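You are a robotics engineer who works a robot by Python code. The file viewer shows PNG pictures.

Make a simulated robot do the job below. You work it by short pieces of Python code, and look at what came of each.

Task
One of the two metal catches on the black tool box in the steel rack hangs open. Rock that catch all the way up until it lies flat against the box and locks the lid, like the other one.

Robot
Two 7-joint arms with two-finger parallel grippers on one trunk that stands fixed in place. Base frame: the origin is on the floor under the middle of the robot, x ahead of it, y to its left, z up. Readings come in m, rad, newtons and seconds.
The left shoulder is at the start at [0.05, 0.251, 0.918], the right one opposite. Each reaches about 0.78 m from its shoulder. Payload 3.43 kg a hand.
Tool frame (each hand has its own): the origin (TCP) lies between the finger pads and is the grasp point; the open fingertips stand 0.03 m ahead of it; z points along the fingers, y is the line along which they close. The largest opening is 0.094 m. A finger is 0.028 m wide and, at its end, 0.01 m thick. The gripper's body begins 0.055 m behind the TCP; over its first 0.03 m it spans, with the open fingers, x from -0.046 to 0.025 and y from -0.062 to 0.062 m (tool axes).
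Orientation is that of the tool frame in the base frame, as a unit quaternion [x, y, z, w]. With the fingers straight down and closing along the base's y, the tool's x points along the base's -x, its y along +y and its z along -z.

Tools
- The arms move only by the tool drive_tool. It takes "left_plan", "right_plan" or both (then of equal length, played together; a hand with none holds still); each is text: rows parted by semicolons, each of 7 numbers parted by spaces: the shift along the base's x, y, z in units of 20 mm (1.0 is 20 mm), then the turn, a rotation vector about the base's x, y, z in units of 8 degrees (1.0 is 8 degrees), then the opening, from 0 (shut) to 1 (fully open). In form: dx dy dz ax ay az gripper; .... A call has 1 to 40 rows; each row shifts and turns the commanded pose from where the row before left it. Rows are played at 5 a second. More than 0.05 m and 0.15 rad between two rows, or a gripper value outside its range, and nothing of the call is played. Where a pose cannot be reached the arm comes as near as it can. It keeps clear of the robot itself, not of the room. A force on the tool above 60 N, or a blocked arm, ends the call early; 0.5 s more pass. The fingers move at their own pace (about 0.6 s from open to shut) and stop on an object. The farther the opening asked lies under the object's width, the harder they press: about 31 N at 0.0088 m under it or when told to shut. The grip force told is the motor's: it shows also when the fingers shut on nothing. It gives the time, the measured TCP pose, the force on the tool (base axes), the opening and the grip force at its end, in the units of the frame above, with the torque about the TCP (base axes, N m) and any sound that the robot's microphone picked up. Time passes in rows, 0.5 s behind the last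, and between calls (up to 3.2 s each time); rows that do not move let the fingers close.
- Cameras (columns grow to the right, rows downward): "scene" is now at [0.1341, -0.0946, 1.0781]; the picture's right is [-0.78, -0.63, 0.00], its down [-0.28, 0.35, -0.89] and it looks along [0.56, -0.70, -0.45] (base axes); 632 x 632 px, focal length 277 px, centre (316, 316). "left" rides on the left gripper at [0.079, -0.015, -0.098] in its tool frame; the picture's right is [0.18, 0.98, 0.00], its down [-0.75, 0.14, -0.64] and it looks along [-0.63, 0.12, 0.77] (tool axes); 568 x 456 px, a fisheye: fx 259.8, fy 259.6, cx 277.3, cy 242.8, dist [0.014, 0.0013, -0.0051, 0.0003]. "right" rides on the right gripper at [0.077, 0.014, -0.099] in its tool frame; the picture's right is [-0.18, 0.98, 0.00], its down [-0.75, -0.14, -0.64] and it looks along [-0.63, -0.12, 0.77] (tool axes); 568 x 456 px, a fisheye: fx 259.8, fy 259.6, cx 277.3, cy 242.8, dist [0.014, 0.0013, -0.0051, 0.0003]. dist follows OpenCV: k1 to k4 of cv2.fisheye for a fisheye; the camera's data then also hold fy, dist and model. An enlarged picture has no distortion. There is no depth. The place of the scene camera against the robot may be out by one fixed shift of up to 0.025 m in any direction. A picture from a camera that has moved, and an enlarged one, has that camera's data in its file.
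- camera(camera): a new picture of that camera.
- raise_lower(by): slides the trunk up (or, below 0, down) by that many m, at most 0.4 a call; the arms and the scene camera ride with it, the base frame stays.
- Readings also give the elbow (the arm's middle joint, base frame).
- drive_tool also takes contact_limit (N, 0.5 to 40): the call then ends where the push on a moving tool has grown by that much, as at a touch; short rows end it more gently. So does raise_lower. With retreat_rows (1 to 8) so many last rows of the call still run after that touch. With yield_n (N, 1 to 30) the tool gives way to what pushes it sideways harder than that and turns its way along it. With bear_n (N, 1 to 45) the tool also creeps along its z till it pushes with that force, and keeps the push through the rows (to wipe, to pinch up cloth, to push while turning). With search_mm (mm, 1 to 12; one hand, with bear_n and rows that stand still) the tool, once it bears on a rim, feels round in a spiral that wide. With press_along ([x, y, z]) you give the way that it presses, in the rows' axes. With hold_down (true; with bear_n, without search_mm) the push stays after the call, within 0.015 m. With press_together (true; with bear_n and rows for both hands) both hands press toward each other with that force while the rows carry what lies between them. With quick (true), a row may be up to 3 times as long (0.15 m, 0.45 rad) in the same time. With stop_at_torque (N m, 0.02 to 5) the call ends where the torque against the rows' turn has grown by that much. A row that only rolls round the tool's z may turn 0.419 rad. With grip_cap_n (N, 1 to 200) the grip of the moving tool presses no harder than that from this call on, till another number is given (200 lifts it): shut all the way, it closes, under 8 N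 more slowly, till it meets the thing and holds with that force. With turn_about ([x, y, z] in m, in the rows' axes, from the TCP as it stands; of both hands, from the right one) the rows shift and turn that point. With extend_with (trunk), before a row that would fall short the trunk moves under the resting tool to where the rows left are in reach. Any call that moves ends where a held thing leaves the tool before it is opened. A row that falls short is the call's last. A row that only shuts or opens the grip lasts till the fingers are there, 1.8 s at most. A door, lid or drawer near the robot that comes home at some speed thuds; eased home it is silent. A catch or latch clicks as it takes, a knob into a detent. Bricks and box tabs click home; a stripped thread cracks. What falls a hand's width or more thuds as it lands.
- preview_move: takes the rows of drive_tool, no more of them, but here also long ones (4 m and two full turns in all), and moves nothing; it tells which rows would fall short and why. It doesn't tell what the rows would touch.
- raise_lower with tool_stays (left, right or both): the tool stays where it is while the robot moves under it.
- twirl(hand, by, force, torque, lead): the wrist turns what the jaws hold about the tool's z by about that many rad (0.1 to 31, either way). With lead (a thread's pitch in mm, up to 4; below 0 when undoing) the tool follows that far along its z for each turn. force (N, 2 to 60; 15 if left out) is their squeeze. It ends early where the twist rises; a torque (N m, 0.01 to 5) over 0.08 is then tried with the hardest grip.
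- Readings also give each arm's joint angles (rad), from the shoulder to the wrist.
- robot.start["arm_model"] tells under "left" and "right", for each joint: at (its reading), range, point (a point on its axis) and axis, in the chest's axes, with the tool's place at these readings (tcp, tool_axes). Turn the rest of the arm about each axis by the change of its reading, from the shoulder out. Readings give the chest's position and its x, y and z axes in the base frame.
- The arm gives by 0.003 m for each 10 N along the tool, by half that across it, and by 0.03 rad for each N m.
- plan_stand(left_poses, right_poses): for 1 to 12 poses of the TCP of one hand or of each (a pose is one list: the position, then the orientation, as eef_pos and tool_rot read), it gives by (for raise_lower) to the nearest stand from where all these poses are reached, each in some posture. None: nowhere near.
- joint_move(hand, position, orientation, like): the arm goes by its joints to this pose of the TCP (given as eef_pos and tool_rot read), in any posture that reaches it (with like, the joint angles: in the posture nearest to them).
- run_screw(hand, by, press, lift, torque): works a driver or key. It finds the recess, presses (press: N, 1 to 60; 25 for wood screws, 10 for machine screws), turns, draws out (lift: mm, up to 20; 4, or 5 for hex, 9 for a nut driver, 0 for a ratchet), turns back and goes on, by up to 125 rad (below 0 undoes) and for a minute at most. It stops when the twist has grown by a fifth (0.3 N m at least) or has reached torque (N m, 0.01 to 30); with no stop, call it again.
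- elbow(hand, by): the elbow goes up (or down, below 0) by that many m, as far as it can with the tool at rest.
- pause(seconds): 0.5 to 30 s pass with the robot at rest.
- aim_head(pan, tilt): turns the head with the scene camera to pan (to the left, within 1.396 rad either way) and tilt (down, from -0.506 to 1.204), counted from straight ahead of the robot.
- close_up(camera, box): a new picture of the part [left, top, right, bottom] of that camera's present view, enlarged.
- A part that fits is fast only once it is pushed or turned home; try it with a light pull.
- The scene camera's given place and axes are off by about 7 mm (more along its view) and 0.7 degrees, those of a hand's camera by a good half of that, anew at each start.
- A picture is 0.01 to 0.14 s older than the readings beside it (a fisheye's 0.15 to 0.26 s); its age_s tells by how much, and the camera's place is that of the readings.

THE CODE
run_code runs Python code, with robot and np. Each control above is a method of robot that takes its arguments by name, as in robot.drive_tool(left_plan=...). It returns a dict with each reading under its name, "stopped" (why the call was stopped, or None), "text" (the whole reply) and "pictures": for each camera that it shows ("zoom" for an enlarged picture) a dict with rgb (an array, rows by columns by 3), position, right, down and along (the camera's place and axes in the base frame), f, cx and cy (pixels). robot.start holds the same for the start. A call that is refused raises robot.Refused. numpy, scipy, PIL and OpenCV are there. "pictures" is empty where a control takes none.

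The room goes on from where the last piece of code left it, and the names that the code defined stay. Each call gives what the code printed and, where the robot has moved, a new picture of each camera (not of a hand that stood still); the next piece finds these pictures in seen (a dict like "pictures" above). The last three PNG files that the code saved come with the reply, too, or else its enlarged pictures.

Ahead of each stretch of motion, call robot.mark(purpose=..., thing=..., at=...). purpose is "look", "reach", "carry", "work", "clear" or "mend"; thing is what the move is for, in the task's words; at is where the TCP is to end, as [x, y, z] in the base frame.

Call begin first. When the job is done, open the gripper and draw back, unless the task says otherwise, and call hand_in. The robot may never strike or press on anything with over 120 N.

Request:
begin()

```text
The code runs in /workdir/runs/start0.
time_s: 0.0
left_eef_pos: [0.3344, -0.062, 0.9068]
left_tool_rot: [0.0, 1.0, 0.0, 0.0]
left_ft_force: [-0.2, 0.4, -0.8]
left_torque: [-0.01, 0.02, 0.01]
left_gripper_width: 0.0941
left_gripper_force: 0.1
left_joint angles: [1.726, -0.117, -1.122, 1.478, 1.698, -2.011, 1.658]
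left_elbow: [0.3411, 0.2014, 0.9686]
right_eef_pos: [0.3137, -0.3318, 0.884]
right_tool_rot: [0.0, 1.0, 0.0, 0.0]
right_ft_force: [0.8, 0.0, 0.7]
right_torque: [-0.03, 0.01, 0.03]
right_gripper_width: 0.0938
right_gripper_force: 0.1
right_joint angles: [-0.061, 2.143, 0.38, 2.14, 2.208, -1.496, 0.674]
right_elbow: [0.0775, -0.497, 1.0836]
trunk travel left (down, up): [-0.134, 0.298]
chest position: [-0.0006, 0.0002, 0.9178]
chest axes: [[1.0, -0.0002, 0.0], [0.0002, 1.0, 0.0], [0.0, 0.0, 1.0]]
head pan, tilt: [-0.895, 0.469]
at 0 s; pictures: scene, right, left
```

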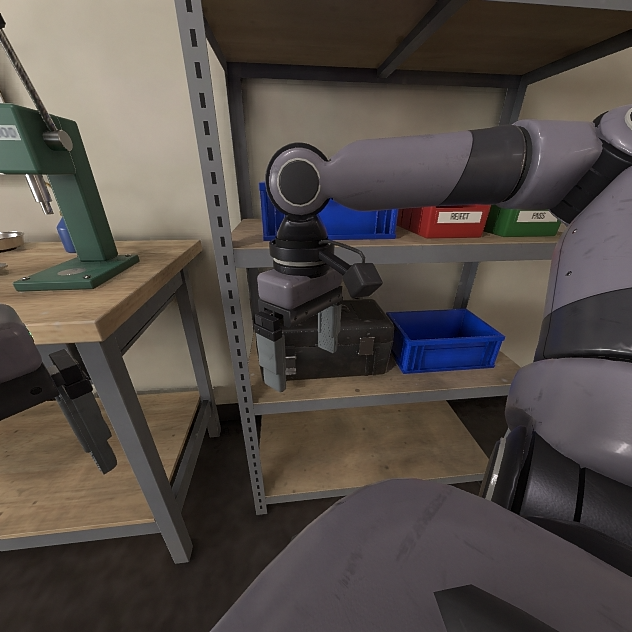

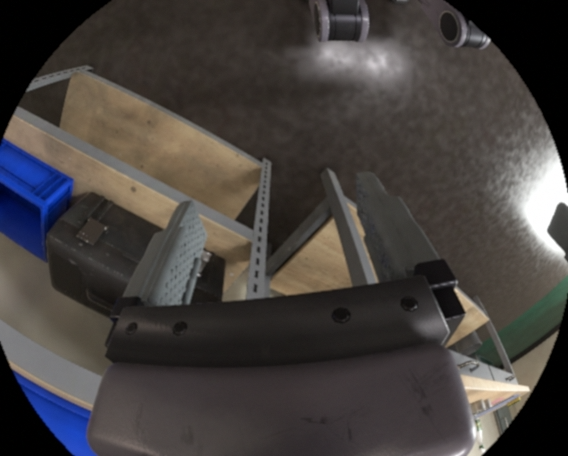

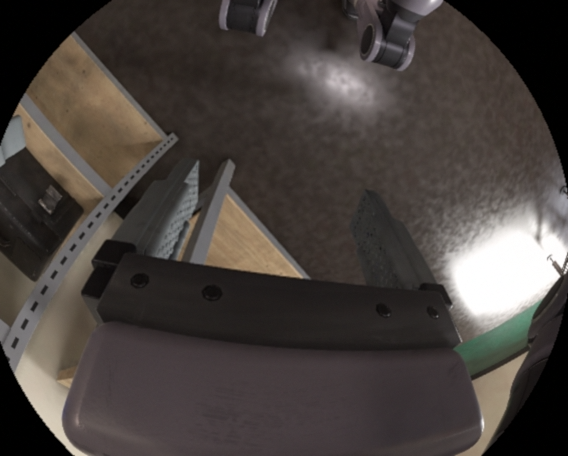

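```python
from PIL import Image
import pprint
print({k:v for k,v in robot.start.items() if k not in('pictures','text')})
for k,p in robot.start['pictures'].items():
    print(k,{a:b for a,b in p.items() if a!='rgb'})
z1=robot.close_up(camera='scene',box=[250,280,410,410])
z2=robot.close_up(camera='left',box=[0,130,130,280])
z3=robot.close_up(camera='right',box=[40,180,240,330])
for z in (z1,z2,z3):
    print(z['text']); print({a:b for a,b in z['pictures']['zoom'].items() if a!='rgb'})
```

```text
{'stopped': None, 'time_s': 0.0, 'left_eef_pos': [0.3344, -0.062, 0.9068], 'left_tool_rot': [0.0, 1.0, 0.0, 0.0], 'left_ft_force': [-0.2, 0.4, -0.8], 'left_torque': [-0.01, 0.02, 0.01], 'left_gripper_width': 0.0941, 'left_gripper_force': 0.1, 'left_joint angles': [1.726, -0.117, -1.122, 1.478, 1.698, -2.011, 1.658], 'left_elbow': [0.3411, 0.2014, 0.9686], 'right_eef_pos': [0.3137, -0.3318, 0.884], 'right_tool_rot': [0.0, 1.0, 0.0, 0.0], 'right_ft_force': [0.8, 0.0, 0.7], 'right_torque': [-0.03, 0.01, 0.03], 'right_gripper_width': 0.0938, 'right_gripper_force': 0.1, 'right_joint angles': [-0.061, 2.143, 0.38, 2.14, 2.208, -1.496, 0.674], 'right_elbow': [0.0775, -0.497, 1.0836], 'trunk travel left (down, up)': [-0.134, 0.298], 'chest position': [-0.0006, 0.0002, 0.9178], 'chest axes': [[1.0, -0.0002, 0.0], [0.0002, 1.0, 0.0], [0.0, 0.0, 1.0]], 'head pan, tilt': [-0.895, 0.469], 'arm_model': {'left': {'at': [1.72596, -0.11641, -1.12172, 1.47777, 1.69768, -2.0101, 1.65754], 'range': [[-1.15192, 2.96706], [-0.40143, 2.56563], [-2.56563, 2.56563], [0.03491, 2.51327], [-2.86234, 2.86234], [-2.00713, 2.00713], [-3.00197, 3.00197]], 'point': [[0.05, 0.1867, 0.0], [0.05, 0.2511, 0.0], [0.1376, 0.2408, 0.0137], [0.3386, 0.1987, 0.0539], [0.3512, 0.1149, 0.0954], [0.3359, -0.0616, 0.1787],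 [0.3359, -0.0616, 0.1237]], 'axis': [[0.0, -1.0, 0.0], [-0.1545, 0.0, 0.988], [-0.9813, 0.1161, -0.1535], [0.0894, -0.4312, -0.8978], [0.0786, 0.9017, -0.4252], [-0.9962, 0.0868, 0.0001], [0.0001, -0.0001, 1.0]], 'slides': [False, False, False, False, False, False, False], 'tcp': [0.3358, -0.0616, -0.0113], 'tool_axes': [[-1.0, 0.0002, 0.0001], [0.0002, 1.0, 0.0001], [-0.0001, 0.0001, -1.0]]}, 'right': {'at': [-0.06091, 2.14257, 0.38118, 2.13908, 2.20749, -1.49522, 0.67405], 'range': [[-1.15192, 2.96706], [-0.40143, 2.56563], [-2.56563, 2.56563], [0.03491, 2.51327], [-2.86234, 2.86234], [-2.00713, 2.00713], [-3.00197, 3.00197]], 'point': [[0.05, -0.1867, 0.0], [0.05, -0.2511, 0.0], [0.0529, -0.3262, 0.0482], [0.0787, -0.4974, 0.1659], [0.1613, -0.452, 0.1708], [0.3139, -0.3302, 0.1561], [0.3139, -0.3302, 0.1011]], 'axis': [[0.0, -1.0, 0.0], [-0.9981, 0.0, 0.0609], [0.0329, -0.8409, 0.5402], [-0.3238, 0.5023, 0.8018], [0.7792, 0.6222, -0.0752], [0.624, -0.7814, 0.0001], [0.0003, 0.0002, -1.0]], 'slides': [False, False, False, False, False, False, False], 'tcp': [0.3139, -0.3301, -0.0339], 'tool_axes': [[-1.0, 0.0002, -0.0003], [0.0002, 1.0, 0.0002], [0.0003, 0.0002, -1.0]]}}}
scene {'position': array([ 0.1341, -0.0946,  1.0781]), 'right': array([-0.7802, -0.6255,  0.    ]), 'down': array([-0.2828,  0.3527, -0.892 ]), 'along': array([ 0.5579, -0.696 , -0.4521]), 'f': 277.3, 'cx': 316.0, 'cy': 316.0, 'age_s': 0.106}
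right {'position': array([ 0.236 , -0.3139,  0.9848]), 'right': array([0.1851, 0.9827, 0.    ]), 'down': array([ 0.7534, -0.142 ,  0.642 ]), 'along': array([ 0.6309, -0.1188, -0.7667]), 'f': 259.8, 'cx': 277.3, 'cy': 242.8, 'fy': 259.6, 'dist': array([ 0.014 ,  0.0013, -0.0051,  0.0003]), 'model': 'fisheye', 'age_s': 0.18}
left {'position': array([ 0.2549, -0.0749,  1.004 ]), 'right': array([-0.1836,  0.983 , -0.0015]), 'down': array([0.754 , 0.1419, 0.6414]), 'along': array([ 0.6306,  0.1165, -0.7672]), 'f': 259.8, 'cx': 277.3, 'cy': 242.8, 'fy': 259.6, 'dist': array([ 0.014 ,  0.0013, -0.0051,  0.0003]), 'model': 'fisheye', 'age_s': 0.212}
3.95 times; it has an f, cx and cy of its own
{'position': array([ 0.1341, -0.0946,  1.0781]), 'right': array([-0.7802, -0.6255,  0.    ]), 'down': array([-0.2828,  0.3527, -0.892 ]), 'along': array([ 0.5579, -0.696 , -0.4521]), 'f': 1095.5, 'cx': 260.7, 'cy': 201.4, 'age_s': 0.106}
0.92 times; it has an f, cx and cy of its own
{'position': array([ 0.2549, -0.0749,  1.004 ]), 'right': array([-0.1836,  0.983 , -0.0015]), 'down': array([0.754 , 0.1419, 0.6414]), 'along': array([ 0.6306,  0.1165, -0.7672]), 'f': 238.1, 'cx': 510.5, 'cy': 510.5, 'age_s': 0.212}
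1.81 times; it has an f, cx and cy of its own
{'position': array([ 0.236 , -0.3139,  0.9848]), 'right': array([0.1851, 0.9827, 0.    ]), 'down': array([ 0.7534, -0.142 ,  0.642 ]), 'along': array([ 0.6309, -0.1188, -0.7667]), 'f': 471.2, 'cx': 635.9, 'cy': 248.6, 'age_s': 0.18}
at 0 s; pictures: 002_zoom.png, 003_zoom.png, 004_zoom.png
```

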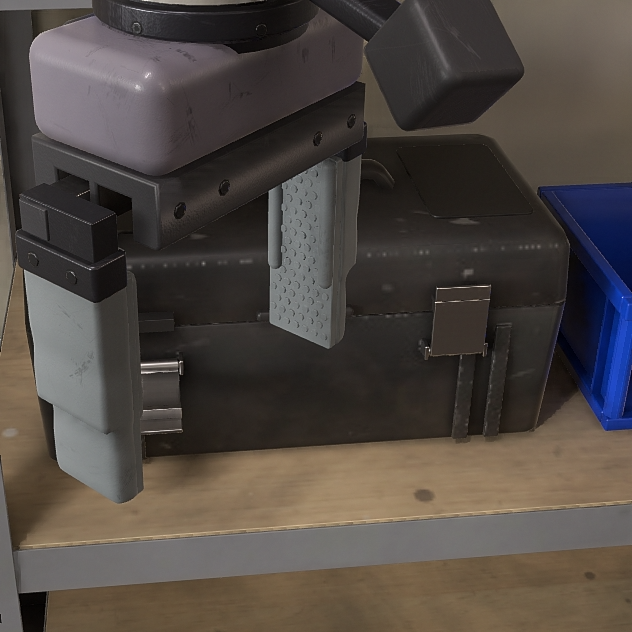

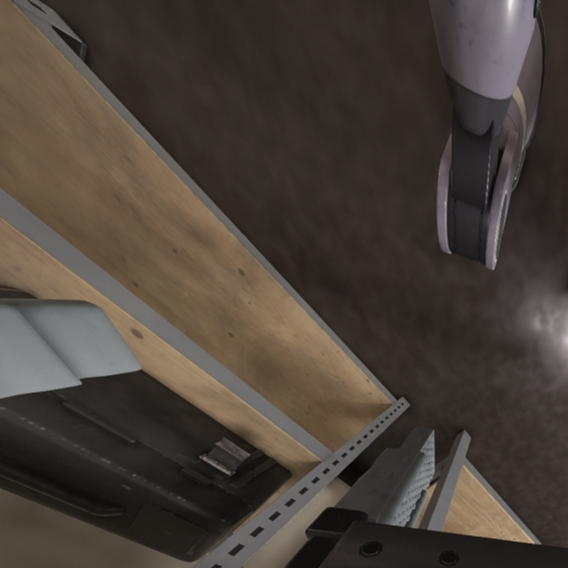

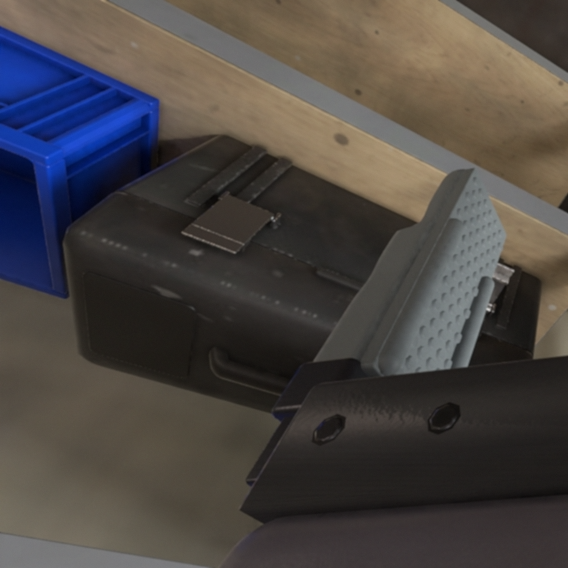

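```python
za=robot.close_up(camera='scene',box=[270,340,320,390])['pictures']['zoom']
zb=robot.close_up(camera='scene',box=[340,325,395,380])['pictures']['zoom']
zc=robot.close_up(camera='left',box=[25,175,80,225])['pictures']['zoom']
for z in (za,zb,zc): print({a:b for a,b in z.items() if a!='rgb'})
```

```text
{'position': array([ 0.1341, -0.0946,  1.0781]), 'right': array([-0.7802, -0.6255,  0.    ]), 'down': array([-0.2828,  0.3527, -0.892 ]), 'along': array([ 0.5579, -0.696 , -0.4521]), 'f': 3505.7, 'cx': 581.4, 'cy': -303.4, 'age_s': 0.106}
{'position': array([ 0.1341, -0.0946,  1.0781]), 'right': array([-0.7802, -0.6255,  0.    ]), 'down': array([-0.2828,  0.3527, -0.892 ]), 'along': array([ 0.5579, -0.696 , -0.4521]), 'f': 3187.0, 'cx': -275.8, 'cy': -103.4, 'age_s': 0.106}
{'position': array([ 0.2549, -0.0749,  1.004 ]), 'right': array([-0.1836,  0.983 , -0.0015]), 'down': array([0.754 , 0.1419, 0.6414]), 'along': array([ 0.6306,  0.1165, -0.7672]), 'f': 1037.4, 'cx': 1543.2, 'cy': 535.4, 'age_s': 0.212}
at 0 s; pictures: 005_zoom.png, 006_zoom.png, 007_zoom.png
```

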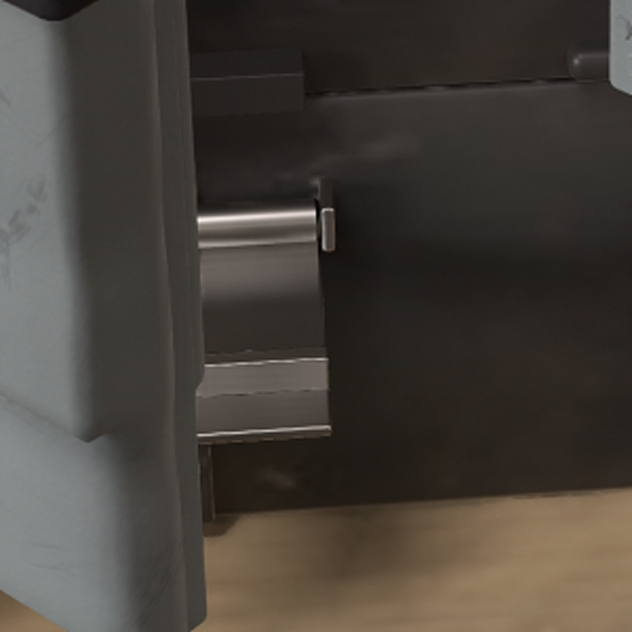

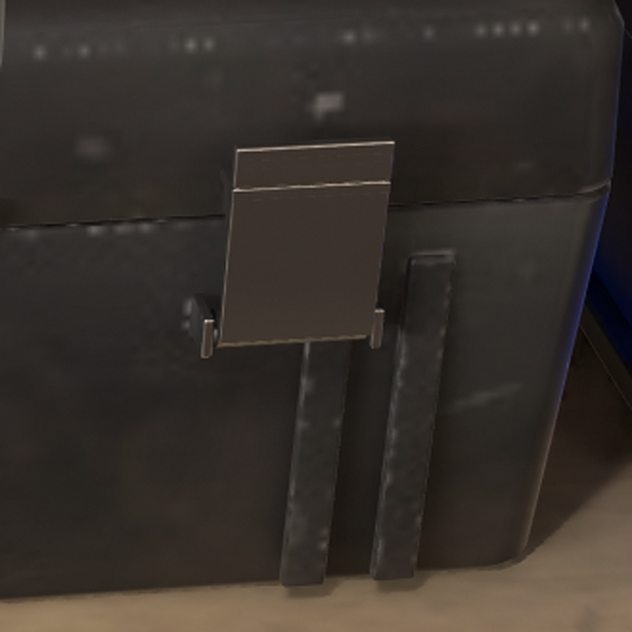

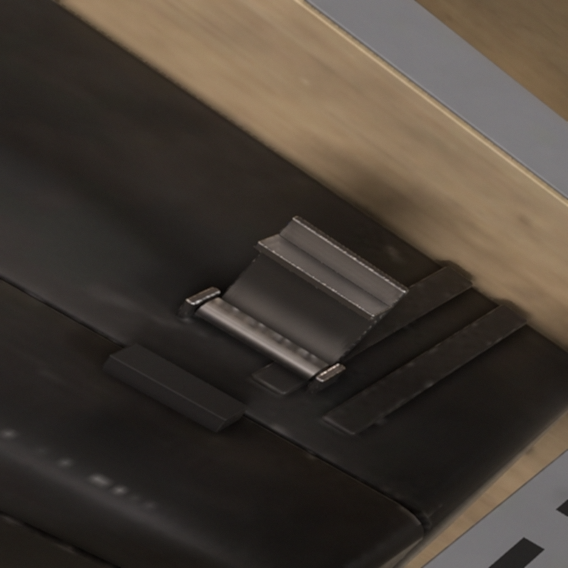

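```python
zd=robot.close_up(camera='right',box=[68,205,118,255])['pictures']['zoom']
ze=robot.close_up(camera='right',box=[185,240,235,290])['pictures']['zoom']
zf=robot.close_up(camera='scene',box=[200,200,560,560])['pictures']['zoom']
for z in (zd,ze,zf): print({a:b for a,b in z.items() if a!='rgb'})
```

```text
{'position': array([ 0.236 , -0.3139,  0.9848]), 'right': array([0.1851, 0.9827, 0.    ]), 'down': array([ 0.7534, -0.142 ,  0.642 ]), 'along': array([ 0.6309, -0.1188, -0.7667]), 'f': 1680.2, 'cx': 1743.0, 'cy': 391.0, 'age_s': 0.18}
{'position': array([ 0.236 , -0.3139,  0.9848]), 'right': array([0.1851, 0.9827, 0.    ]), 'down': array([ 0.7534, -0.142 ,  0.642 ]), 'along': array([ 0.6309, -0.1188, -0.7667]), 'f': 2118.9, 'cx': 854.5, 'cy': 92.9, 'age_s': 0.18}
{'position': array([ 0.1341, -0.0946,  1.0781]), 'right': array([-0.7802, -0.6255,  0.    ]), 'down': array([-0.2828,  0.3527, -0.892 ]), 'along': array([ 0.5579, -0.696 , -0.4521]), 'f': 486.9, 'cx': 203.6, 'cy': 203.6, 'age_s': 0.106}
at 0 s; pictures: 008_zoom.png, 009_zoom.png, 010_zoom.png
```

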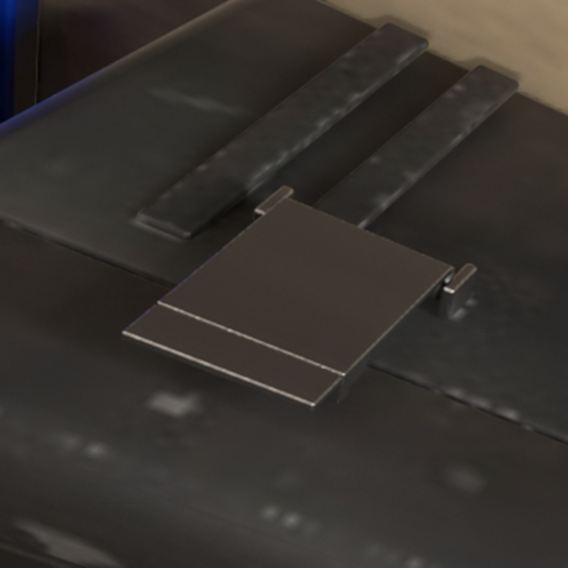

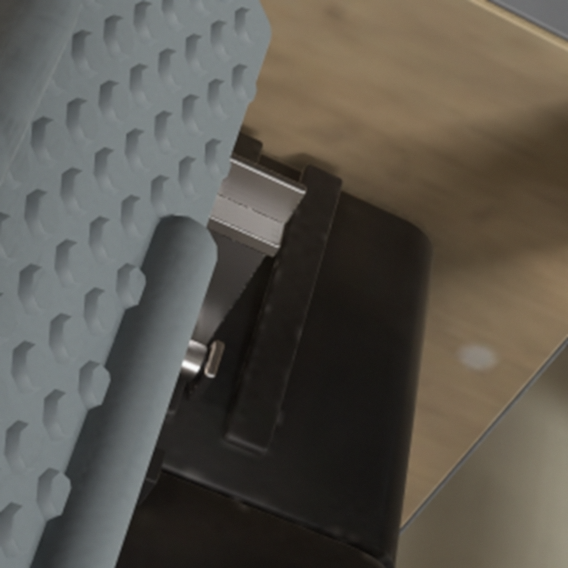

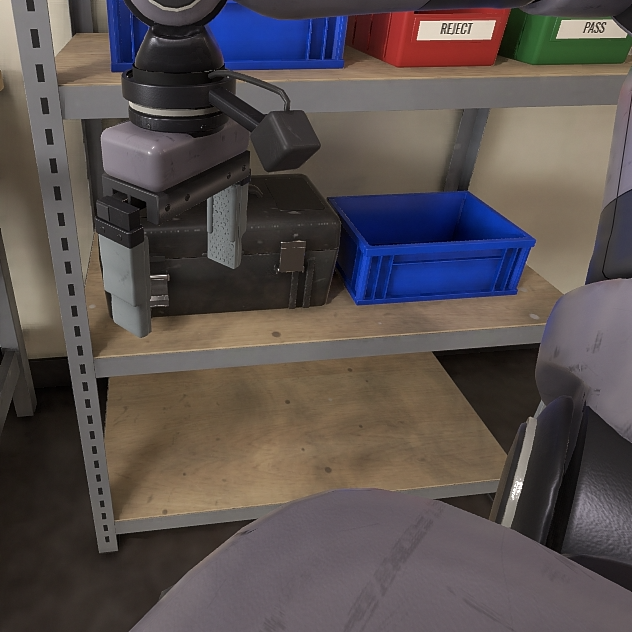

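```python
np.set_printoptions(precision=4,suppress=True)
import cv2
from scipy.spatial.transform import Rotation as Rot
def ray(p,u,v):
    if p.get('model')=='fisheye':
        K=np.array([[p['f'],0,p['cx']],[0,p['fy'],p['cy']],[0,0,1.]])
        x,y=cv2.fisheye.undistortPoints(np.array([[[u,v]]],float),K,np.array(p['dist'],float))[0,0]
    else:
        x=(u-p['cx'])/p['f'];y=(v-p['cy'])/p['f']
    d=p['right']*x+p['down']*y+p['along']
    return np.array(p['position']),d/np.linalg.norm(d)
def tri(*obs):
    A=np.zeros((3,3));b=np.zeros(3);rs=[ray(*o) for o in obs]
    for o,d in rs:
        M=np.eye(3)-np.outer(d,d);A+=M;b+=M@o
    X=np.linalg.solve(A,b)
    return X,np.array([np.linalg.norm(np.cross(X-o,d)) for o,d in rs])
def proj(p,X):
    d=np.array(X)-p['position'];c=np.array([d@p['right'],d@p['down'],d@p['along']])
    if p.get('model')=='fisheye':
        r=np.hypot(c[0],c[1]);th=np.arctan2(r,c[2]);k=p['dist']
        td=th*(1+k[0]*th**2+k[1]*th**4+k[2]*th**6+k[3]*th**8)
        return np.array([p['cx']+p['f']*td*c[0]/r,p['cy']+p['fy']*td*c[1]/r])
    return np.array([p['cx']+p['f']*c[0]/c[2],p['cy']+p['f']*c[1]/c[2]])
Z1=z1['pictures']['zoom'];Z2=z2['pictures']['zoom'];Z3=z3['pictures']['zoom']
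print('closed top R',tri((zb,394,142),(zd,123,334)))
print('closed top L',tri((zb,236,150),(zd,314,406)))
print('closed bot L',tri((zb,219,346),(zd,452,269)))
print('closed bot R',tri((zb,372,337),(zd,290,199)))
print('rib bottom',tri((zb,414,577),(zd,388,22)),tri((zb,324,583),(zd,480,66)))
print('open tip R scene-left',tri((za,331,429),(zc,297,217)))
print('open hook R scene-left',tri((za,327,359),(zc,258,243)))
print('open lug R scene-left',tri((za,329,229),(zc,204,296)))
print('open tip L right-left',tri((ze,305,189),(zc,408,291)))
print('open hook L right-left',tri((ze,279,246),(zc,374,318)))
print('open lug L right-left',tri((ze,213,359),(zc,331,374)))
print('knot',tri((Z1,424,495),(Z3,342,140),(Z2,137,333)))
```

```text
closed top R (array([ 0.3771, -0.6397,  0.7328]), array([0.0112, 0.0112]))
closed top L (array([ 0.4259, -0.6661,  0.6964]), array([0.012, 0.012]))
closed bot L (array([ 0.4379, -0.6891,  0.6231]), array([0.0122, 0.0122]))
closed bot R (array([ 0.3962, -0.683 ,  0.6496]), array([0.0114, 0.0114]))
rib bottom (array([ 0.3907, -0.7125,  0.5627]), array([0.012, 0.012])) (array([ 0.4136, -0.7104,  0.5491]), array([0.012, 0.012]))
open tip R scene-left (array([ 0.4532, -0.4273,  0.7039]), array([0.0052, 0.0052]))
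open hook R scene-left (array([ 0.4585, -0.4327,  0.7129]), array([0.0049, 0.0049]))
open lug R scene-left (array([ 0.48  , -0.4571,  0.7153]), array([0.0054, 0.0054]))
open tip L right-left (array([ 0.5399, -0.5026,  0.6134]), array([0.0053, 0.0053]))
open hook L right-left (array([ 0.5465, -0.5089,  0.6255]), array([0.0048, 0.0048]))
open lug L right-left (array([ 0.5754, -0.5353,  0.6302]), array([0.0048, 0.0048]))
knot (array([ 0.3898, -0.6127,  0.5734]), array([0.0155, 0.0126, 0.0112]))
at 0 s; pictures: none, as the robot has not moved
```

```python
S=robot.start['pictures']
T=np.array(robot.start['right_eef_pos'])
for sx in(-1,1):
  for y in (-.057,-.047,.047,.057):
    print(sx,y,proj(Z1,T+[sx*.014,y,-.03]), proj(S['right'],T+[sx*.014,y,-.03]))
T=np.array(robot.start['left_eef_pos'])
for sx in(-1,1):
  for y in (-.057,-.047,.047,.057):
    print(sx,y,proj(S['scene'],T+[sx*.014,y,-.03]), proj(S['left'],T+[sx*.014,y,-.03]))
zg=robot.close_up(camera='scene',box=[60,360,300,600])['pictures']['zoom']
zh=robot.close_up(camera='right',box=[170,120,410,320])['pictures']['zoom']
zi=robot.close_up(camera='left',box=[90,100,290,280])['pictures']['zoom']
for z in (zg,zh,zi): print({a:b for a,b in z.items() if a!='rgb'})
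```

```text
-1 -0.057 [411.4186 336.9431] [175.9517 201.2747]
-1 -0.047 [396.5955 349.2218] [190.3153 198.0486]
-1 0.047 [226.3281 490.2628] [350.0392 170.6085]
-1 0.057 [204.106  508.6705] [367.1044 168.5766]
1 -0.057 [347.9387 310.8811] [192.2673 236.4219]
1 -0.047 [332.5992 322.2432] [205.7898 234.142 ]
1 0.047 [157.8627 451.671 ] [351.487  211.8614]
1 0.057 [135.2541 468.4172] [366.9811 209.7373]
-1 -0.057 [145.7824 470.7502] [177.6793 173.4309]
-1 -0.047 [131.5399 480.7767] [194.7065 175.4047]
-1 0.047 [-71.7848 623.9148] [357.846  202.2571]
-1 0.057 [-105.2242  647.4557] [372.7564 205.4357]
1 -0.057 [130.8458 450.4769] [178.9605 214.5473]
1 -0.047 [117.1407 459.1537] [194.4093 216.6774]
1 0.047 [-71.7856 578.7641] [342.5272 238.776 ]
1 0.057 [-101.7004  597.7033] [356.4787 241.0134]
{'position': array([ 0.1341, -0.0946,  1.0781]), 'right': array([-0.7802, -0.6255,  0.    ]), 'down': array([-0.2828,  0.3527, -0.892 ]), 'along': array([ 0.5579, -0.696 , -0.4521]), 'f': 730.3, 'cx': 674.1, 'cy': -115.9, 'age_s': 0.106}
{'position': array([ 0.236 , -0.3139,  0.9848]), 'right': array([0.1851, 0.9827, 0.    ]), 'down': array([ 0.7534, -0.142 ,  0.642 ]), 'along': array([ 0.6309, -0.1188, -0.7667]), 'f': 525.1, 'cx': 248.8, 'cy': 343.4, 'age_s': 0.18}
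{'position': array([ 0.2549, -0.0749,  1.004 ]), 'right': array([-0.1836,  0.983 , -0.0015]), 'down': array([0.754 , 0.1419, 0.6414]), 'along': array([ 0.6306,  0.1165, -0.7672]), 'f': 540.0, 'cx': 538.6, 'cy': 442.4, 'age_s': 0.212}
at 0 s; pictures: 011_zoom.png, 012_zoom.png, 013_zoom.png
```

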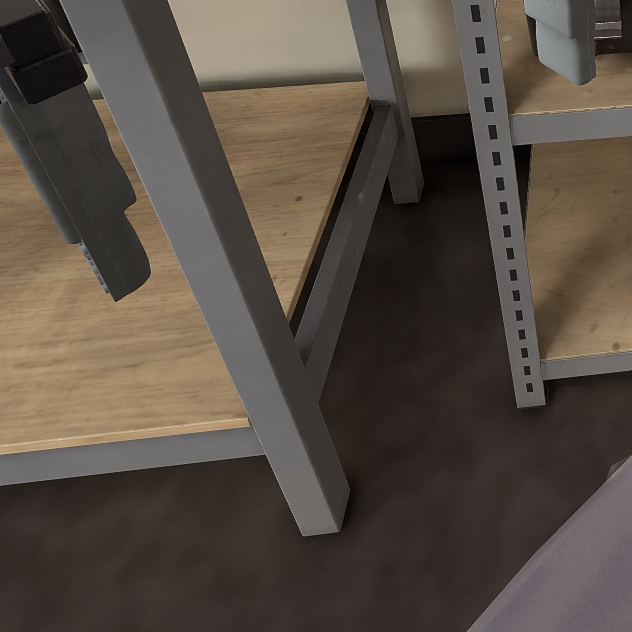

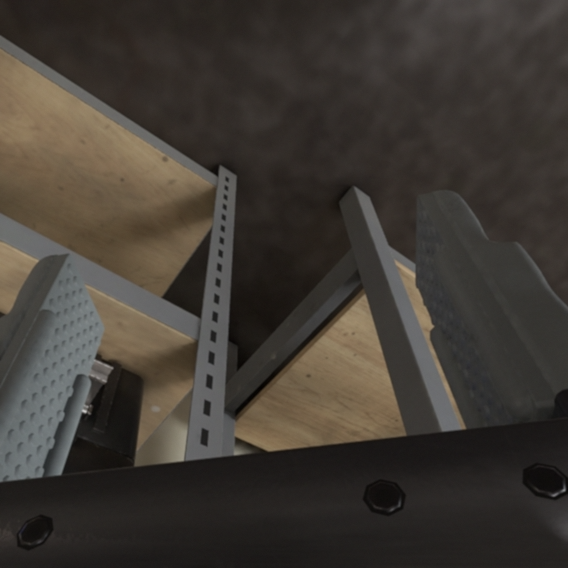

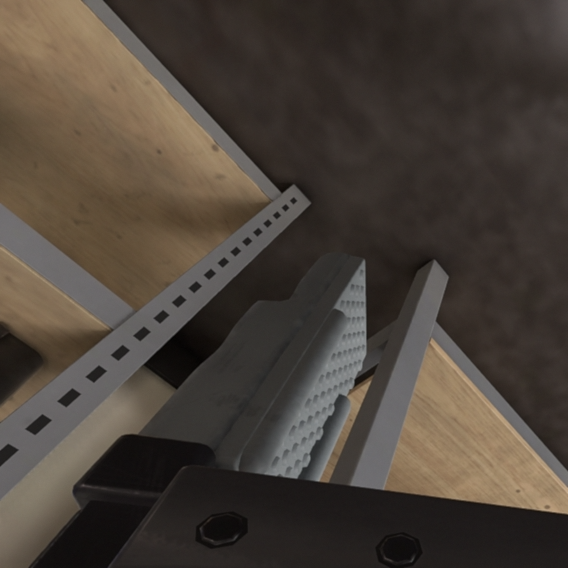

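```python
from scipy.optimize import least_squares
TR=np.array(robot.start['right_eef_pos']);TL=np.array(robot.start['left_eef_pos'])
R0=Rot.from_quat([0,1,0,0]).as_matrix()
# each view: (picture, camera name, rotation of its mount frame)
def V(p,c,R=None): return (p,c,np.eye(3) if c=='s' else (R0 if R is None else R))
vs=dict(Z1=V(Z1,'s'),za=V(za,'s'),zb=V(zb,'s'),zf=V(zf,'s'),zg=V(zg,'s'),Z2=V(Z2,'l'),zc=V(zc,'l'),zi=V(zi,'l'),Z3=V(Z3,'r'),zd=V(zd,'r'),ze=V(ze,'r'),zh=V(zh,'r'),Ss=V(S['scene'],'s'),Sr=V(S['right'],'r'),Sl=V(S['left'],'l'))
pts={
'cTR':[('zb',394,142),('zd',123,334)],
'cTL':[('zb',236,150),('zd',314,406)],
'cBL':[('zb',219,346),('zd',452,269)],
'cBR':[('zb',372,337),('zd',290,199)],
'cLugL':[('zb',207,338),('zd',461,278)],
'cLugR':[('zb',378,328),('zd',274,201)],
'ribR':[('zb',414,577),('zd',388,22)],
'ribR2':[('zb',324,583),('zd',480,66)],
'oTipR':[('za',331,429),('zc',297,217)],
'oHookR':[('za',327,359),('zc',258,243)],
'oLugR':[('za',329,229),('zc',204,296)],
'keepR':[('za',303,72),('zc',105,366)],
'oTipL':[('ze',305,189),('zc',408,291)],
'oHookL':[('ze',279,246),('zc',374,318)],
'oLugL':[('ze',213,359),('zc',331,374)],
'ribL':[('ze',341,179),('zc',526,320)],
'knot':[('Z1',424,495),('Z3',342,140),('Z2',137,333)],
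'spot':[('Z1',9,433),('ze',477,357)],
'footL':[('zg',517,407),('zh',237,176),('zi',311,203)],
'footR':[('zg',545,405),('zh',220,165),('zi',294,184)],
'knot2':[('zg',616,346),('zh',166,158),('zi',215,148)],
'bench':[('zg',339,532),('zh',354,185),('zi',435,260)],
'shelfL':[('zg',509,114),('zh',197,341),('zi',112,330)],
}
known=[(TR+[-.014,-.047,-.03],[('Z1',331,349),('zh',70,254)]),(TR+[.014,-.047,-.03],[('Z1',269,322),('zh',105,326)]),
(TR+[-.014,.047,-.03],[('Z1',143,492),('zh',417,194)]),(TL+[-.014,-.047,-.03],[('zg',115,301),('zi',365,258)])]
def adj(v,x):
    p,c,R=v;i='slr'.index(c)*6
    dR=Rot.from_rotvec(R@x[i+3:i+6]).as_matrix()
    q=dict(p);q['position']=p['position']+R@x[i:i+3]
    for k in('right','down','along'):q[k]=dR@p[k]
    return q
def solve():
    names=list(pts)
    X0=[tri(*[(vs[a][0],u,v) for a,u,v in pts[n]])[0] for n in names]
    def res(x):
        A={k:adj(v,x) for k,v in vs.items()};r=[]
        P=dict(zip(names,x[18:].reshape(-1,3)))
        for n in names:
            for a,u,v in pts[n]: r+=list((proj(A[a],P[n])-[u,v])/max(1.5,A[a]['f']*0.0008))
        for X,ob in known:
            for a,u,v in ob: r+=list((proj(A[a],X)-[u,v])/(A[a]['f']*.0015/np.linalg.norm(X-A[a]['position'])))
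        r+=list(x[:3]/.016)+list(x[3:6]/.008)+list(x[6:9]/.003)+list(x[9:12]/.005)+list(x[12:15]/.003)+list(x[15:18]/.005)
        r+=[P[n][2]/.003 for n in('footL','footR','bench')]
        r+=[(P[a][2]-P[b][2])/.001 for a,b in(('cTR','cTL'),('cBL','cBR'),('oTipR','oTipL'),('oLugR','oLugL'),('oLugR','cLugL'),('cLugR','cLugL'),('knot','spot'),('knot','shelfL'),('oHookR','oHookL'))]
        return np.array(r)
    s=least_squares(res,np.r_[np.zeros(18),np.ravel(X0)],x_scale=.01,loss='soft_l1')
    return s,dict(zip(names,s.x[18:].reshape(-1,3)))
s,P=solve()
print(s.cost,s.x[:18].reshape(3,6))
for n in P: print(n,P[n],[np.round(proj(adj(vs[a],s.x),P[n])-[u,v],1) for a,u,v in pts[n]])
```

```text
15.67764043980846 [[-0.0207 -0.0099  0.0014 -0.0063  0.0032 -0.0009]
 [-0.0083 -0.002  -0.0013 -0.0017 -0.0034 -0.0065]
 [ 0.0009 -0.0012  0.0009  0.0049  0.0001 -0.001 ]]
cTR [ 0.4066 -0.7421  0.6698] [array([ 0.5, -0.6]), array([ 0.2, -0.1])]
cTL [ 0.4349 -0.7134  0.6698] [array([0.6, 0.3]), array([0.1, 0.2])]
cBL [ 0.4362 -0.7163  0.6095] [array([ 0.4, -0.5]), array([ 0.2, -0.1])]
cBR [ 0.4078 -0.7437  0.6095] [array([-2.3,  1. ]), array([-0.5, -0. ])]
cLugL [ 0.4371 -0.7114  0.6138] [array([0.6, 0.7]), array([0. , 0.3])]
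cLugR [ 0.4056 -0.7433  0.6138] [array([ 0.1, -0.1]), array([ 0., -0.])]
ribR [ 0.3954 -0.7625  0.5268] [array([ 0.2, -0.1]), array([0.1, 0. ])]
ribR2 [ 0.4146 -0.7472  0.5245] [array([-0.9,  0.1]), array([-0.2, -0.1])]
oTipR [ 0.531  -0.5447  0.5974] [array([-0.4,  2.7]), array([-0.8,  0.8])]
oHookR [ 0.5374 -0.5511  0.6101] [array([ 0.2, -0.7]), array([ 0.3, -0.2])]
oLugR [ 0.5656 -0.5828  0.6137] [array([-0.2,  0.8]), array([-0.3,  0.3])]
keepR [ 0.5735 -0.5843  0.6555] [array([ -0.5, -12.6]), array([ 0.6, -1.9])]
oTipL [ 0.5591 -0.5163  0.5975] [array([-0.1, -0.6]), array([-0.1,  0.8])]
oHookL [ 0.5659 -0.5228  0.61  ] [array([0.1, 0.5]), array([ 0.1, -0.7])]
oLugL [ 0.5975 -0.5515  0.6137] [array([ 0. , -0.1]), array([-0. ,  0.2])]
ribL [ 0.6173 -0.5418  0.526 ] [array([ 0. , -0.3]), array([-0.1,  0.4])]
knot [ 0.4092 -0.6742  0.5189] [array([-0.2,  0.2]), array([-0.5, -0.4]), array([0.1, 0.7])]
spot [ 0.7049 -0.5283  0.5188] [array([ 1.1, -0.6]), array([0.6, 0. ])]
footL [ 0.6271 -0.4174  0.0003] [array([0.2, 0.3]), array([-0.4,  0.3]), array([0.3, 0.3])]
footR [ 0.5999 -0.4436  0.    ] [array([ 0.5, -0.3]), array([0.2, 0. ]), array([0.5, 0.1])]
knot2 [ 0.5353 -0.5187  0.101 ] [array([-0.2,  0.1]), array([-0.1,  0.9]), array([ 0.1, -0.8])]
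bench [ 0.687  -0.1951 -0.0002] [array([-0.1, -0.2]), array([0.3, 0.3]), array([ 0. , -0.7])]
shelfL [ 0.6036 -0.4474  0.519 ] [array([0.6, 1.1]), array([-0.2,  0. ]), array([-0.1,  1.1])]
at 0 s; pictures: none, as the robot has not moved
```

```python
u=P['oLugL']-P['cLugR'];u[2]=0;u/=np.linalg.norm(u);n=np.array([-u[1],u[0],0]);ez=np.array([0,0,1.])
H=(P['oLugL']+P['oLugR'])/2
def loc(X): d=np.array(X)-H;return np.array([d@u,d@n,d[2]])
print(u,n,H)
for k in P: print(k,loc(P[k]))
def onplane(p,uu,vv,p0,nn):
    o,d=ray(p,uu,vv);return o+d*((p0-o)@nn)/(d@nn)
A=adj(vs['zf'],s.x)
print('upper beam',loc(onplane(A,66,119,P['shelfL'],n)),loc(onplane(A,400,111,P['shelfL'],n)))
def toolR(pitch,side=True):
    z=-n*np.cos(pitch)-ez*np.sin(pitch)
    x=-u if side else np.cross(u,z)*np.sign(-np.cross(u,z)[2])
    return np.c_[x,np.cross(z,x),z]
def rows(poses,p0,Rm0,grips):
    out=[]
    for (p,Rm),g in zip(poses,grips):
        d=(p-p0)/.02;r=np.degrees(Rot.from_matrix(Rm@Rm0.T).as_rotvec())/8
        out.append(' '.join('%.4f'%a for a in [*d,*r,g]));p0,Rm0=p,Rm
    return '; '.join(out)
def interp(p0,Ra,p1,Rb,N):
    rv=Rot.from_matrix(Rb@Ra.T).as_rotvec();o=[]
    for i in range(1,N+1):
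        t=i/N;t=t*t*(3-2*t);o.append((p0+(p1-p0)*t,Rot.from_rotvec(rv*t).as_matrix()@Ra))
    return o
for side in(True,False):
  for pd in (10,20):
    Rt=toolR(np.radians(pd),side);tip=H+n*.095-ez*.034;p1=tip-.03*Rt[:,2]
    ps=interp(TR,R0,p1,Rt,18)
    ps+=[(p1-n*.055,Rt),(p1-n*.06+ez*.05,Rt),(p1-n*.095+ez*.08,Rt)]
    r=robot.preview_move(right_plan=rows(ps,TR,R0,[0]*len(ps)))
    print(side,pd,p1,r)
```

```text
[0.7073 0.7069 0.    ] [-0.7069  0.7073  0.    ] [ 0.5816 -0.5672  0.6137]
cTR [-0.2474  0.      0.0561]
cTL [-0.2072  0.0003  0.0561]
cBL [-0.2083 -0.0027 -0.0042]
cBR [-0.2477 -0.002  -0.0042]
cLugL [-0.2041  0.0001  0.0001]
cLugR [-0.249  -0.0002  0.0001]
ribR [-0.2698 -0.0065 -0.0869]
ribR2 [-0.2454 -0.0093 -0.0892]
oTipR [-0.0199  0.0516 -0.0164]
oHookR [-0.0199  0.0426 -0.0036]
oLugR [-0.0223  0.0002  0.    ]
keepR [-0.0178 -0.0064  0.0417]
oTipL [ 0.02    0.0518 -0.0163]
oHookL [ 0.0203  0.0425 -0.0037]
oLugL [ 0.0223 -0.0002 -0.    ]
ribL [ 0.0432 -0.0073 -0.0878]
knot [-0.1976  0.0461 -0.0948]
spot [ 0.1147 -0.0597 -0.095 ]
footL [ 0.138   0.0738 -0.6134]
footR [ 0.1002  0.0745 -0.6137]
knot2 [ 0.0015  0.067  -0.5127]
bench [ 0.3376  0.1886 -0.614 ]
shelfL [ 0.1002  0.0691 -0.0947]
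upper beam [0.0976 0.0691 0.2908] [-0.328   0.0691  0.29  ]
True 10 [ 0.4935 -0.4791  0.5849] {'stopped': None, 'text': 'right hand would fall short: row 13, 14, 15, 16, 17, 18, 19, 20, 21 (row 13: joint 1, 2 at its end (1 is at the shoulder); short by 0.01 m and 0.035 rad; another posture of the arm reaches the last pose; with extend_with the robot looks for a place from which the rows are in reach)', 'right hand would fall short': 'row 13, 14, 15, 16, 17, 18, 19, 20, 21 (row 13: joint 1, 2 at its end (1 is at the shoulder); short by 0.01 m and 0.035 rad; another posture of the arm reaches the last pose; with extend_with the robot looks for a place from which the rows are in reach)', 'pictures': {}}
True 20 [ 0.4945 -0.48    0.59  ] {'stopped': None, 'text': 'right hand would fall short: row 14, 15, 16, 17, 18, 19, 20, 21 (row 14: joint 1, 2 at its end (1 is at the shoulder); short by 0.01 m and 0.035 rad; another posture of the arm reaches the last pose; with extend_with the robot looks for a place from which the rows are in reach)', 'right hand would fall short': 'row 14, 15, 16, 17, 18, 19, 20, 21 (row 14: joint 1, 2 at its end (1 is at the shoulder); short by 0.01 m and 0.035 rad; another posture of the arm reaches the last pose; with extend_with the robot looks for a place from which the rows are in reach)', 'pictures': {}}
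False 10 [ 0.4935 -0.4791  0.5849] {'stopped': None, 'text': 'right hand would fall short: row 14, 15, 16, 17, 18, 19, 20, 21 (row 14: joint 1, 2 at its end (1 is at the shoulder); short by 0.025 m and 0.105 rad; another posture of the arm reaches the last pose; with extend_with the robot looks for a place from which the rows are in reach)', 'right hand would fall short': 'row 14, 15, 16, 17, 18, 19, 20, 21 (row 14: joint 1, 2 at its end (1 is at the shoulder); short by 0.025 m and 0.105 rad; another posture of the arm reaches the last pose; with extend_with the robot looks for a place from which the rows are in reach)', 'pictures': {}}
False 20 [ 0.4945 -0.48    0.59  ] {'stopped': None, 'text': 'right hand would fall short: row 14, 15, 16, 17, 18, 19, 20, 21 (row 14: joint 1, 2 at its end (1 is at the shoulder); short by 0.004 m and 0.017 rad; another posture of the arm reaches the last pose; with extend_with the robot looks for a place from which the rows are in reach)', 'right hand would fall short': 'row 14, 15, 16, 17, 18, 19, 20, 21 (row 14: joint 1, 2 at its end (1 is at the shoulder); short by 0.004 m and 0.017 rad; another posture of the arm reaches the last pose; with extend_with the robot looks for a place from which the rows are in reach)', 'pictures': {}}
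at 0 s; pictures: scene
```

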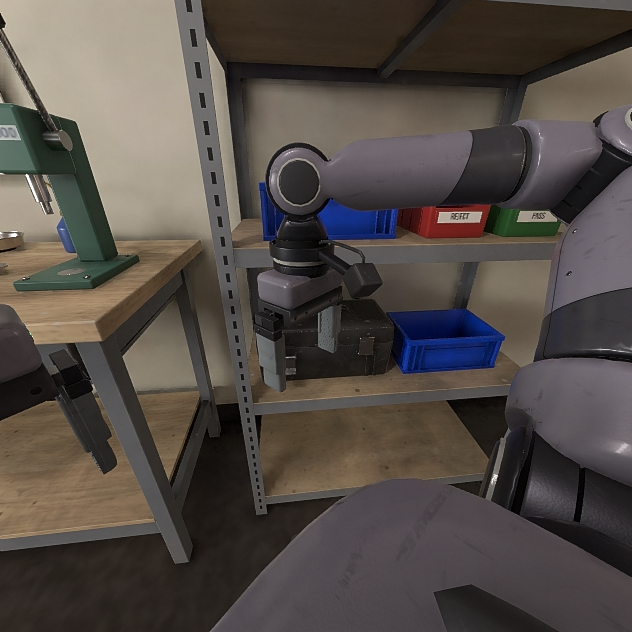

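```python
M=robot.start['arm_model']['right'];chest=np.array(robot.start['chest position'])
lo,hi=np.array(M['range']).T;q0=np.array(M['at'])
def fk(q,ch=None):
    ch=chest if ch is None else ch
    R=np.eye(3);t=np.zeros(3);js=[]
    for i in range(7):
        p=np.array(M['point'][i]);a=np.array(M['axis'][i]);a=a/np.linalg.norm(a)
        js.append(R@p+t+ch)
        Ri=Rot.from_rotvec(a*(q[i]-q0[i])).as_matrix()
        t=t+R@(p-Ri@p);R=R@Ri
    return R@np.array(M['tcp'])+t+ch,R@np.array(M['tool_axes']).T,np.array(js)
def ik(p,Rt,qs,w=.002,ch=None):
    def r(q):
        a,b,_=fk(q,ch);return np.r_[(a-p),.3*Rot.from_matrix(b@Rt.T).as_rotvec(),w*(q-qs)]
    o=least_squares(r,np.clip(qs,lo+.06,hi-.06),bounds=(lo+.05,hi-.05))
    return o.x,np.linalg.norm(o.fun[:6])
rng=np.random.default_rng(0)
Rt=toolR(np.radians(15),True);tip=H+n*.095-ez*.034;p1=tip-.03*Rt[:,2]
sol=[]
for i in range(40):
    q,e=ik(p1,Rt,q0 if i==0 else rng.uniform(lo,hi))
    if e<.001: sol.append((np.linalg.norm(q-q0),q,fk(q)[2][3]))
for d,q,el in sorted(sol,key=lambda a:a[0]): print(round(d,2),q.round(2),el.round(3))
print(robot.plan_stand(right_poses=[[*p1,*Rot.from_matrix(Rt).as_quat()],[*(p1-n*.095+ez*.08),*Rot.from_matrix(Rt).as_quat()]])['text'])
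```

```text
3.34 [ 0.3  -0.35  0.78  1.62  2.54  0.28  1.73] [ 0.146 -0.162  0.65 ]
3.34 [ 0.29 -0.35  0.78  1.62  2.53  0.28  1.73] [ 0.146 -0.162  0.65 ]
3.36 [ 0.57  1.   -1.2   1.62 -0.38 -1.34  0.41] [ 0.152 -0.49   0.772]
3.37 [ 0.61  1.   -1.25  1.62 -0.36 -1.35  0.43] [ 0.155 -0.492  0.777]
3.41 [ 0.69  1.01 -1.36  1.62 -0.33 -1.36  0.48] [ 0.163 -0.493  0.786]
3.42 [ 0.7   1.02 -1.38  1.62 -0.33 -1.37  0.49] [ 0.164 -0.493  0.787]
3.64 [ 0.03  0.47 -0.14  1.62 -0.77 -0.96 -0.2 ] [ 0.078 -0.383  0.652]
3.78 [ 0.02  0.33 -0.    1.62 -0.83 -0.86 -0.32] [ 0.076 -0.349  0.637]
4.06 [ 0.06  0.07  0.25  1.62 -0.89 -0.65 -0.58] [ 0.085 -0.277  0.623]
4.15 [ 1.39 -0.35  2.36  1.62  0.85 -0.8   2.21] [ 0.326 -0.162  0.853]
4.15 [ 1.39 -0.35  2.36  1.62  0.85 -0.8   2.21] [ 0.326 -0.162  0.853]
4.15 [ 1.39 -0.35  2.36  1.62  0.85 -0.8   2.21] [ 0.327 -0.162  0.853]
4.15 [ 1.48 -0.25  2.52  1.62  0.81 -0.9   2.09] [ 0.338 -0.188  0.874]
4.16 [ 1.48 -0.25  2.52  1.62  0.81 -0.9   2.09] [ 0.338 -0.188  0.874]
4.16 [ 1.48 -0.25  2.52  1.62  0.81 -0.9   2.09] [ 0.338 -0.188  0.874]
4.18 [ 1.48  0.82 -2.52  1.62  0.08 -1.43  1.  ] [ 0.259 -0.46   0.882]
4.5 [ 0.27 -0.32  0.73  1.62 -0.68 -0.31 -1.29] [ 0.139 -0.169  0.645]
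4.53 [ 0.3  -0.35  0.78  1.62 -0.6  -0.28 -1.42] [ 0.146 -0.162  0.65 ]
4.53 [ 0.3  -0.35  0.78  1.62 -0.61 -0.28 -1.41] [ 0.146 -0.162  0.65 ]
6.37 [ 1.39 -0.35  2.36  1.62 -2.29  0.8  -0.93] [ 0.326 -0.162  0.853]
6.5 [ 1.48 -0.25  2.52  1.62 -2.33  0.9  -1.05] [ 0.338 -0.188  0.874]
6.5 [ 1.48 -0.25  2.52  1.62 -2.33  0.9  -1.05] [ 0.338 -0.188  0.874]
by: 0.0
at 0 s; pictures: scene
```

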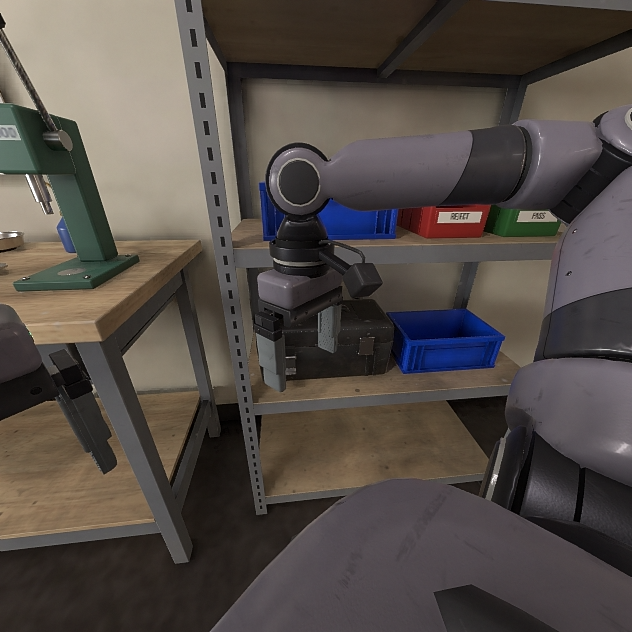

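```python
A=adj(vs['Ss'],s.x)
print('bench top corner (if above its leg)',[loc(onplane(A,98,322,np.array([0,0,z]),ez)) for z in(.75,.8,.85,.9)])
Rt=toolR(np.radians(15),True);tip=H+n*.11-ez*.03;p1=tip-.03*Rt[:,2]
for qs in ([0.57,1.,-1.2,1.62,-0.38,-1.34,0.41],[0.2,.8,-.6,1.62,-0.55,-1.2,0.1],[0.03,0.47,-0.14,1.62,-0.77,-0.96,-0.2]):
    q1,e=ik(p1,Rt,np.array(qs));print(q1,e)
    ps=[]
    for t in np.linspace(0,1,25)[1:]:
        t=t*t*(3-2*t);a,b,js=fk(q0+(q1-q0)*t);ps.append((a,b))
    for t in np.linspace(0,1,11):
        a,b,js=fk(q0+(q1-q0)*t);print('  ',round(t,1),loc(a).round(3),(np.c_[u,n,ez].T@b[:,2]).round(2),'wrist',loc(js[5]).round(2),'el',loc(js[3]).round(2))
    ps+=[(p1-n*.07,Rt),(p1-n*.075+ez*.05,Rt),(p1-n*.11+ez*.08,Rt)]
    print(robot.preview_move(right_plan=rows(ps,TR,R0,[0]*len(ps)))['text'])
```

```text
bench top corner (if above its leg) [array([ 0.4695, -0.0125,  0.1363]), array([0.3977, 0.0893, 0.1863]), array([0.3258, 0.191 , 0.2363]), array([0.2539, 0.2928, 0.2863])]
[ 0.5576  1.0069 -1.2006  1.6797 -0.3824 -1.3907  0.4099] 1.8508286840048677e-06
   0.0 [-0.022  0.357  0.27 ] [ 0. -0. -1.] wrist [-0.02  0.36  0.46] el [-0.31  0.41  0.47]
   0.1 [-0.048  0.293  0.247] [ 0.01 -0.13 -0.99] wrist [-0.05  0.32  0.44] el [-0.33  0.4   0.44]
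   0.2 [-0.078  0.238  0.217] [-0.03 -0.25 -0.97] wrist [-0.07  0.29  0.4 ] el [-0.34  0.39  0.41]
   0.3 [-0.108  0.194  0.181] [-0.09 -0.34 -0.93] wrist [-0.09  0.26  0.36] el [-0.35  0.39  0.37]
   0.4 [-0.132  0.161  0.141] [-0.17 -0.43 -0.89] wrist [-0.1   0.24  0.31] el [-0.35  0.38  0.34]
   0.5 [-0.147  0.138  0.1  ] [-0.24 -0.51 -0.82] wrist [-0.1   0.24  0.26] el [-0.35  0.38  0.3 ]
   0.6 [-0.149  0.123  0.062] [-0.29 -0.6  -0.74] wrist [-0.09  0.24  0.2 ] el [-0.34  0.37  0.27]
   0.7 [-0.135  0.114  0.029] [-0.31 -0.7  -0.65] wrist [-0.08  0.25  0.15] el [-0.33  0.37  0.24]
   0.8 [-0.105  0.113  0.004] [-0.27 -0.8  -0.53] wrist [-0.05  0.27  0.1 ] el [-0.31  0.36  0.21]
   0.9 [-0.059  0.12  -0.014] [-0.17 -0.9  -0.4 ] wrist [-0.03  0.29  0.06] el [-0.28  0.36  0.18]
   1.0 [ 0.     0.139 -0.022] [ 0.   -0.97 -0.26] wrist [0.   0.32 0.03] el [-0.25  0.36  0.16]
every row is in reach
[ 0.1645  0.8124 -0.599   1.6796 -0.5866 -1.2419  0.1203] 2.064986958627287e-06
   0.0 [-0.022  0.357  0.27 ] [ 0. -0. -1.] wrist [-0.02  0.36  0.46] el [-0.31  0.41  0.47]
   0.1 [-0.036  0.292  0.249] [ 0.05 -0.15 -0.99] wrist [-0.05  0.32  0.44] el [-0.32  0.39  0.43]
   0.2 [-0.056  0.233  0.223] [ 0.05 -0.29 -0.96] wrist [-0.07  0.29  0.4 ] el [-0.34  0.38  0.4 ]
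   0.3 [-0.078  0.184  0.192] [ 0.02 -0.42 -0.91] wrist [-0.08  0.26  0.36] el [-0.35  0.38  0.36]
   0.4 [-0.097  0.145  0.156] [-0.03 -0.52 -0.85] wrist [-0.09  0.24  0.32] el [-0.35  0.38  0.32]
   0.5 [-0.111  0.118  0.118] [-0.09 -0.62 -0.78] wrist [-0.09  0.24  0.27] el [-0.35  0.38  0.28]
   0.6 [-0.116  0.102  0.08 ] [-0.13 -0.7  -0.7 ] wrist [-0.09  0.23  0.21] el [-0.34  0.38  0.23]
   0.7 [-0.108  0.095  0.045] [-0.16 -0.78 -0.61] wrist [-0.08  0.24  0.16] el [-0.33  0.38  0.2 ]
   0.8 [-0.086  0.099  0.015] [-0.15 -0.85 -0.5 ] wrist [-0.06  0.26  0.11] el [-0.31  0.39  0.16]
   0.9 [-0.049  0.113 -0.008] [-0.1  -0.92 -0.39] wrist [-0.03  0.29  0.07] el [-0.29  0.4   0.13]
   1.0 [ 0.     0.139 -0.022] [-0.   -0.97 -0.26] wrist [0.   0.32 0.03] el [-0.26  0.42  0.1 ]
right hand would fall short: row 18, 19, 20, 21, 22, 23, 24, 25, 26, 27 (row 18: joint 1 at its end (1 is at the shoulder); short by 0.012 m and 0.052 rad; another posture of the arm reaches the last pose; with extend_with the robot looks for a place from which the rows are in reach)
[-0.0039  0.4618 -0.1431  1.6795 -0.78   -0.9952 -0.2126] 1.8963005000931637e-06
   0.0 [-0.022  0.357  0.27 ] [ 0. -0. -1.] wrist [-0.02  0.36  0.46] el [-0.31  0.41  0.47]
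   0.1 [-0.025  0.29   0.253] [ 0.11 -0.16 -0.98] wrist [-0.05  0.32  0.44] el [-0.33  0.39  0.43]
   0.2 [-0.034  0.228  0.232] [ 0.18 -0.32 -0.93] wrist [-0.07  0.29  0.41] el [-0.34  0.38  0.38]
   0.3 [-0.048  0.174  0.206] [ 0.2  -0.47 -0.86] wrist [-0.09  0.26  0.37] el [-0.35  0.38  0.33]
   0.4 [-0.063  0.131  0.173] [ 0.18 -0.6  -0.78] wrist [-0.1   0.24  0.32] el [-0.35  0.38  0.28]
   0.5 [-0.076  0.101  0.137] [ 0.13 -0.7  -0.7 ] wrist [-0.1   0.23  0.27] el [-0.34  0.38  0.23]
   0.6 [-0.084  0.085  0.098] [ 0.07 -0.78 -0.62] wrist [-0.1   0.23  0.22] el [-0.33  0.4   0.18]
   0.7 [-0.081  0.081  0.059] [ 0.02 -0.85 -0.53] wrist [-0.09  0.24  0.16] el [-0.31  0.41  0.13]
   0.8 [-0.067  0.09   0.025] [-0.02 -0.9  -0.45] wrist [-0.06  0.26  0.11] el [-0.29  0.44  0.1 ]
   0.9 [-0.04   0.109 -0.003] [-0.02 -0.94 -0.35] wrist [-0.04  0.29  0.06] el [-0.26  0.46  0.06]
   1.0 [ 0.     0.139 -0.022] [ 0.   -0.97 -0.26] wrist [0.   0.32 0.03] el [-0.23  0.49  0.04]
every row is in reach
at 0 s; pictures: scene
```

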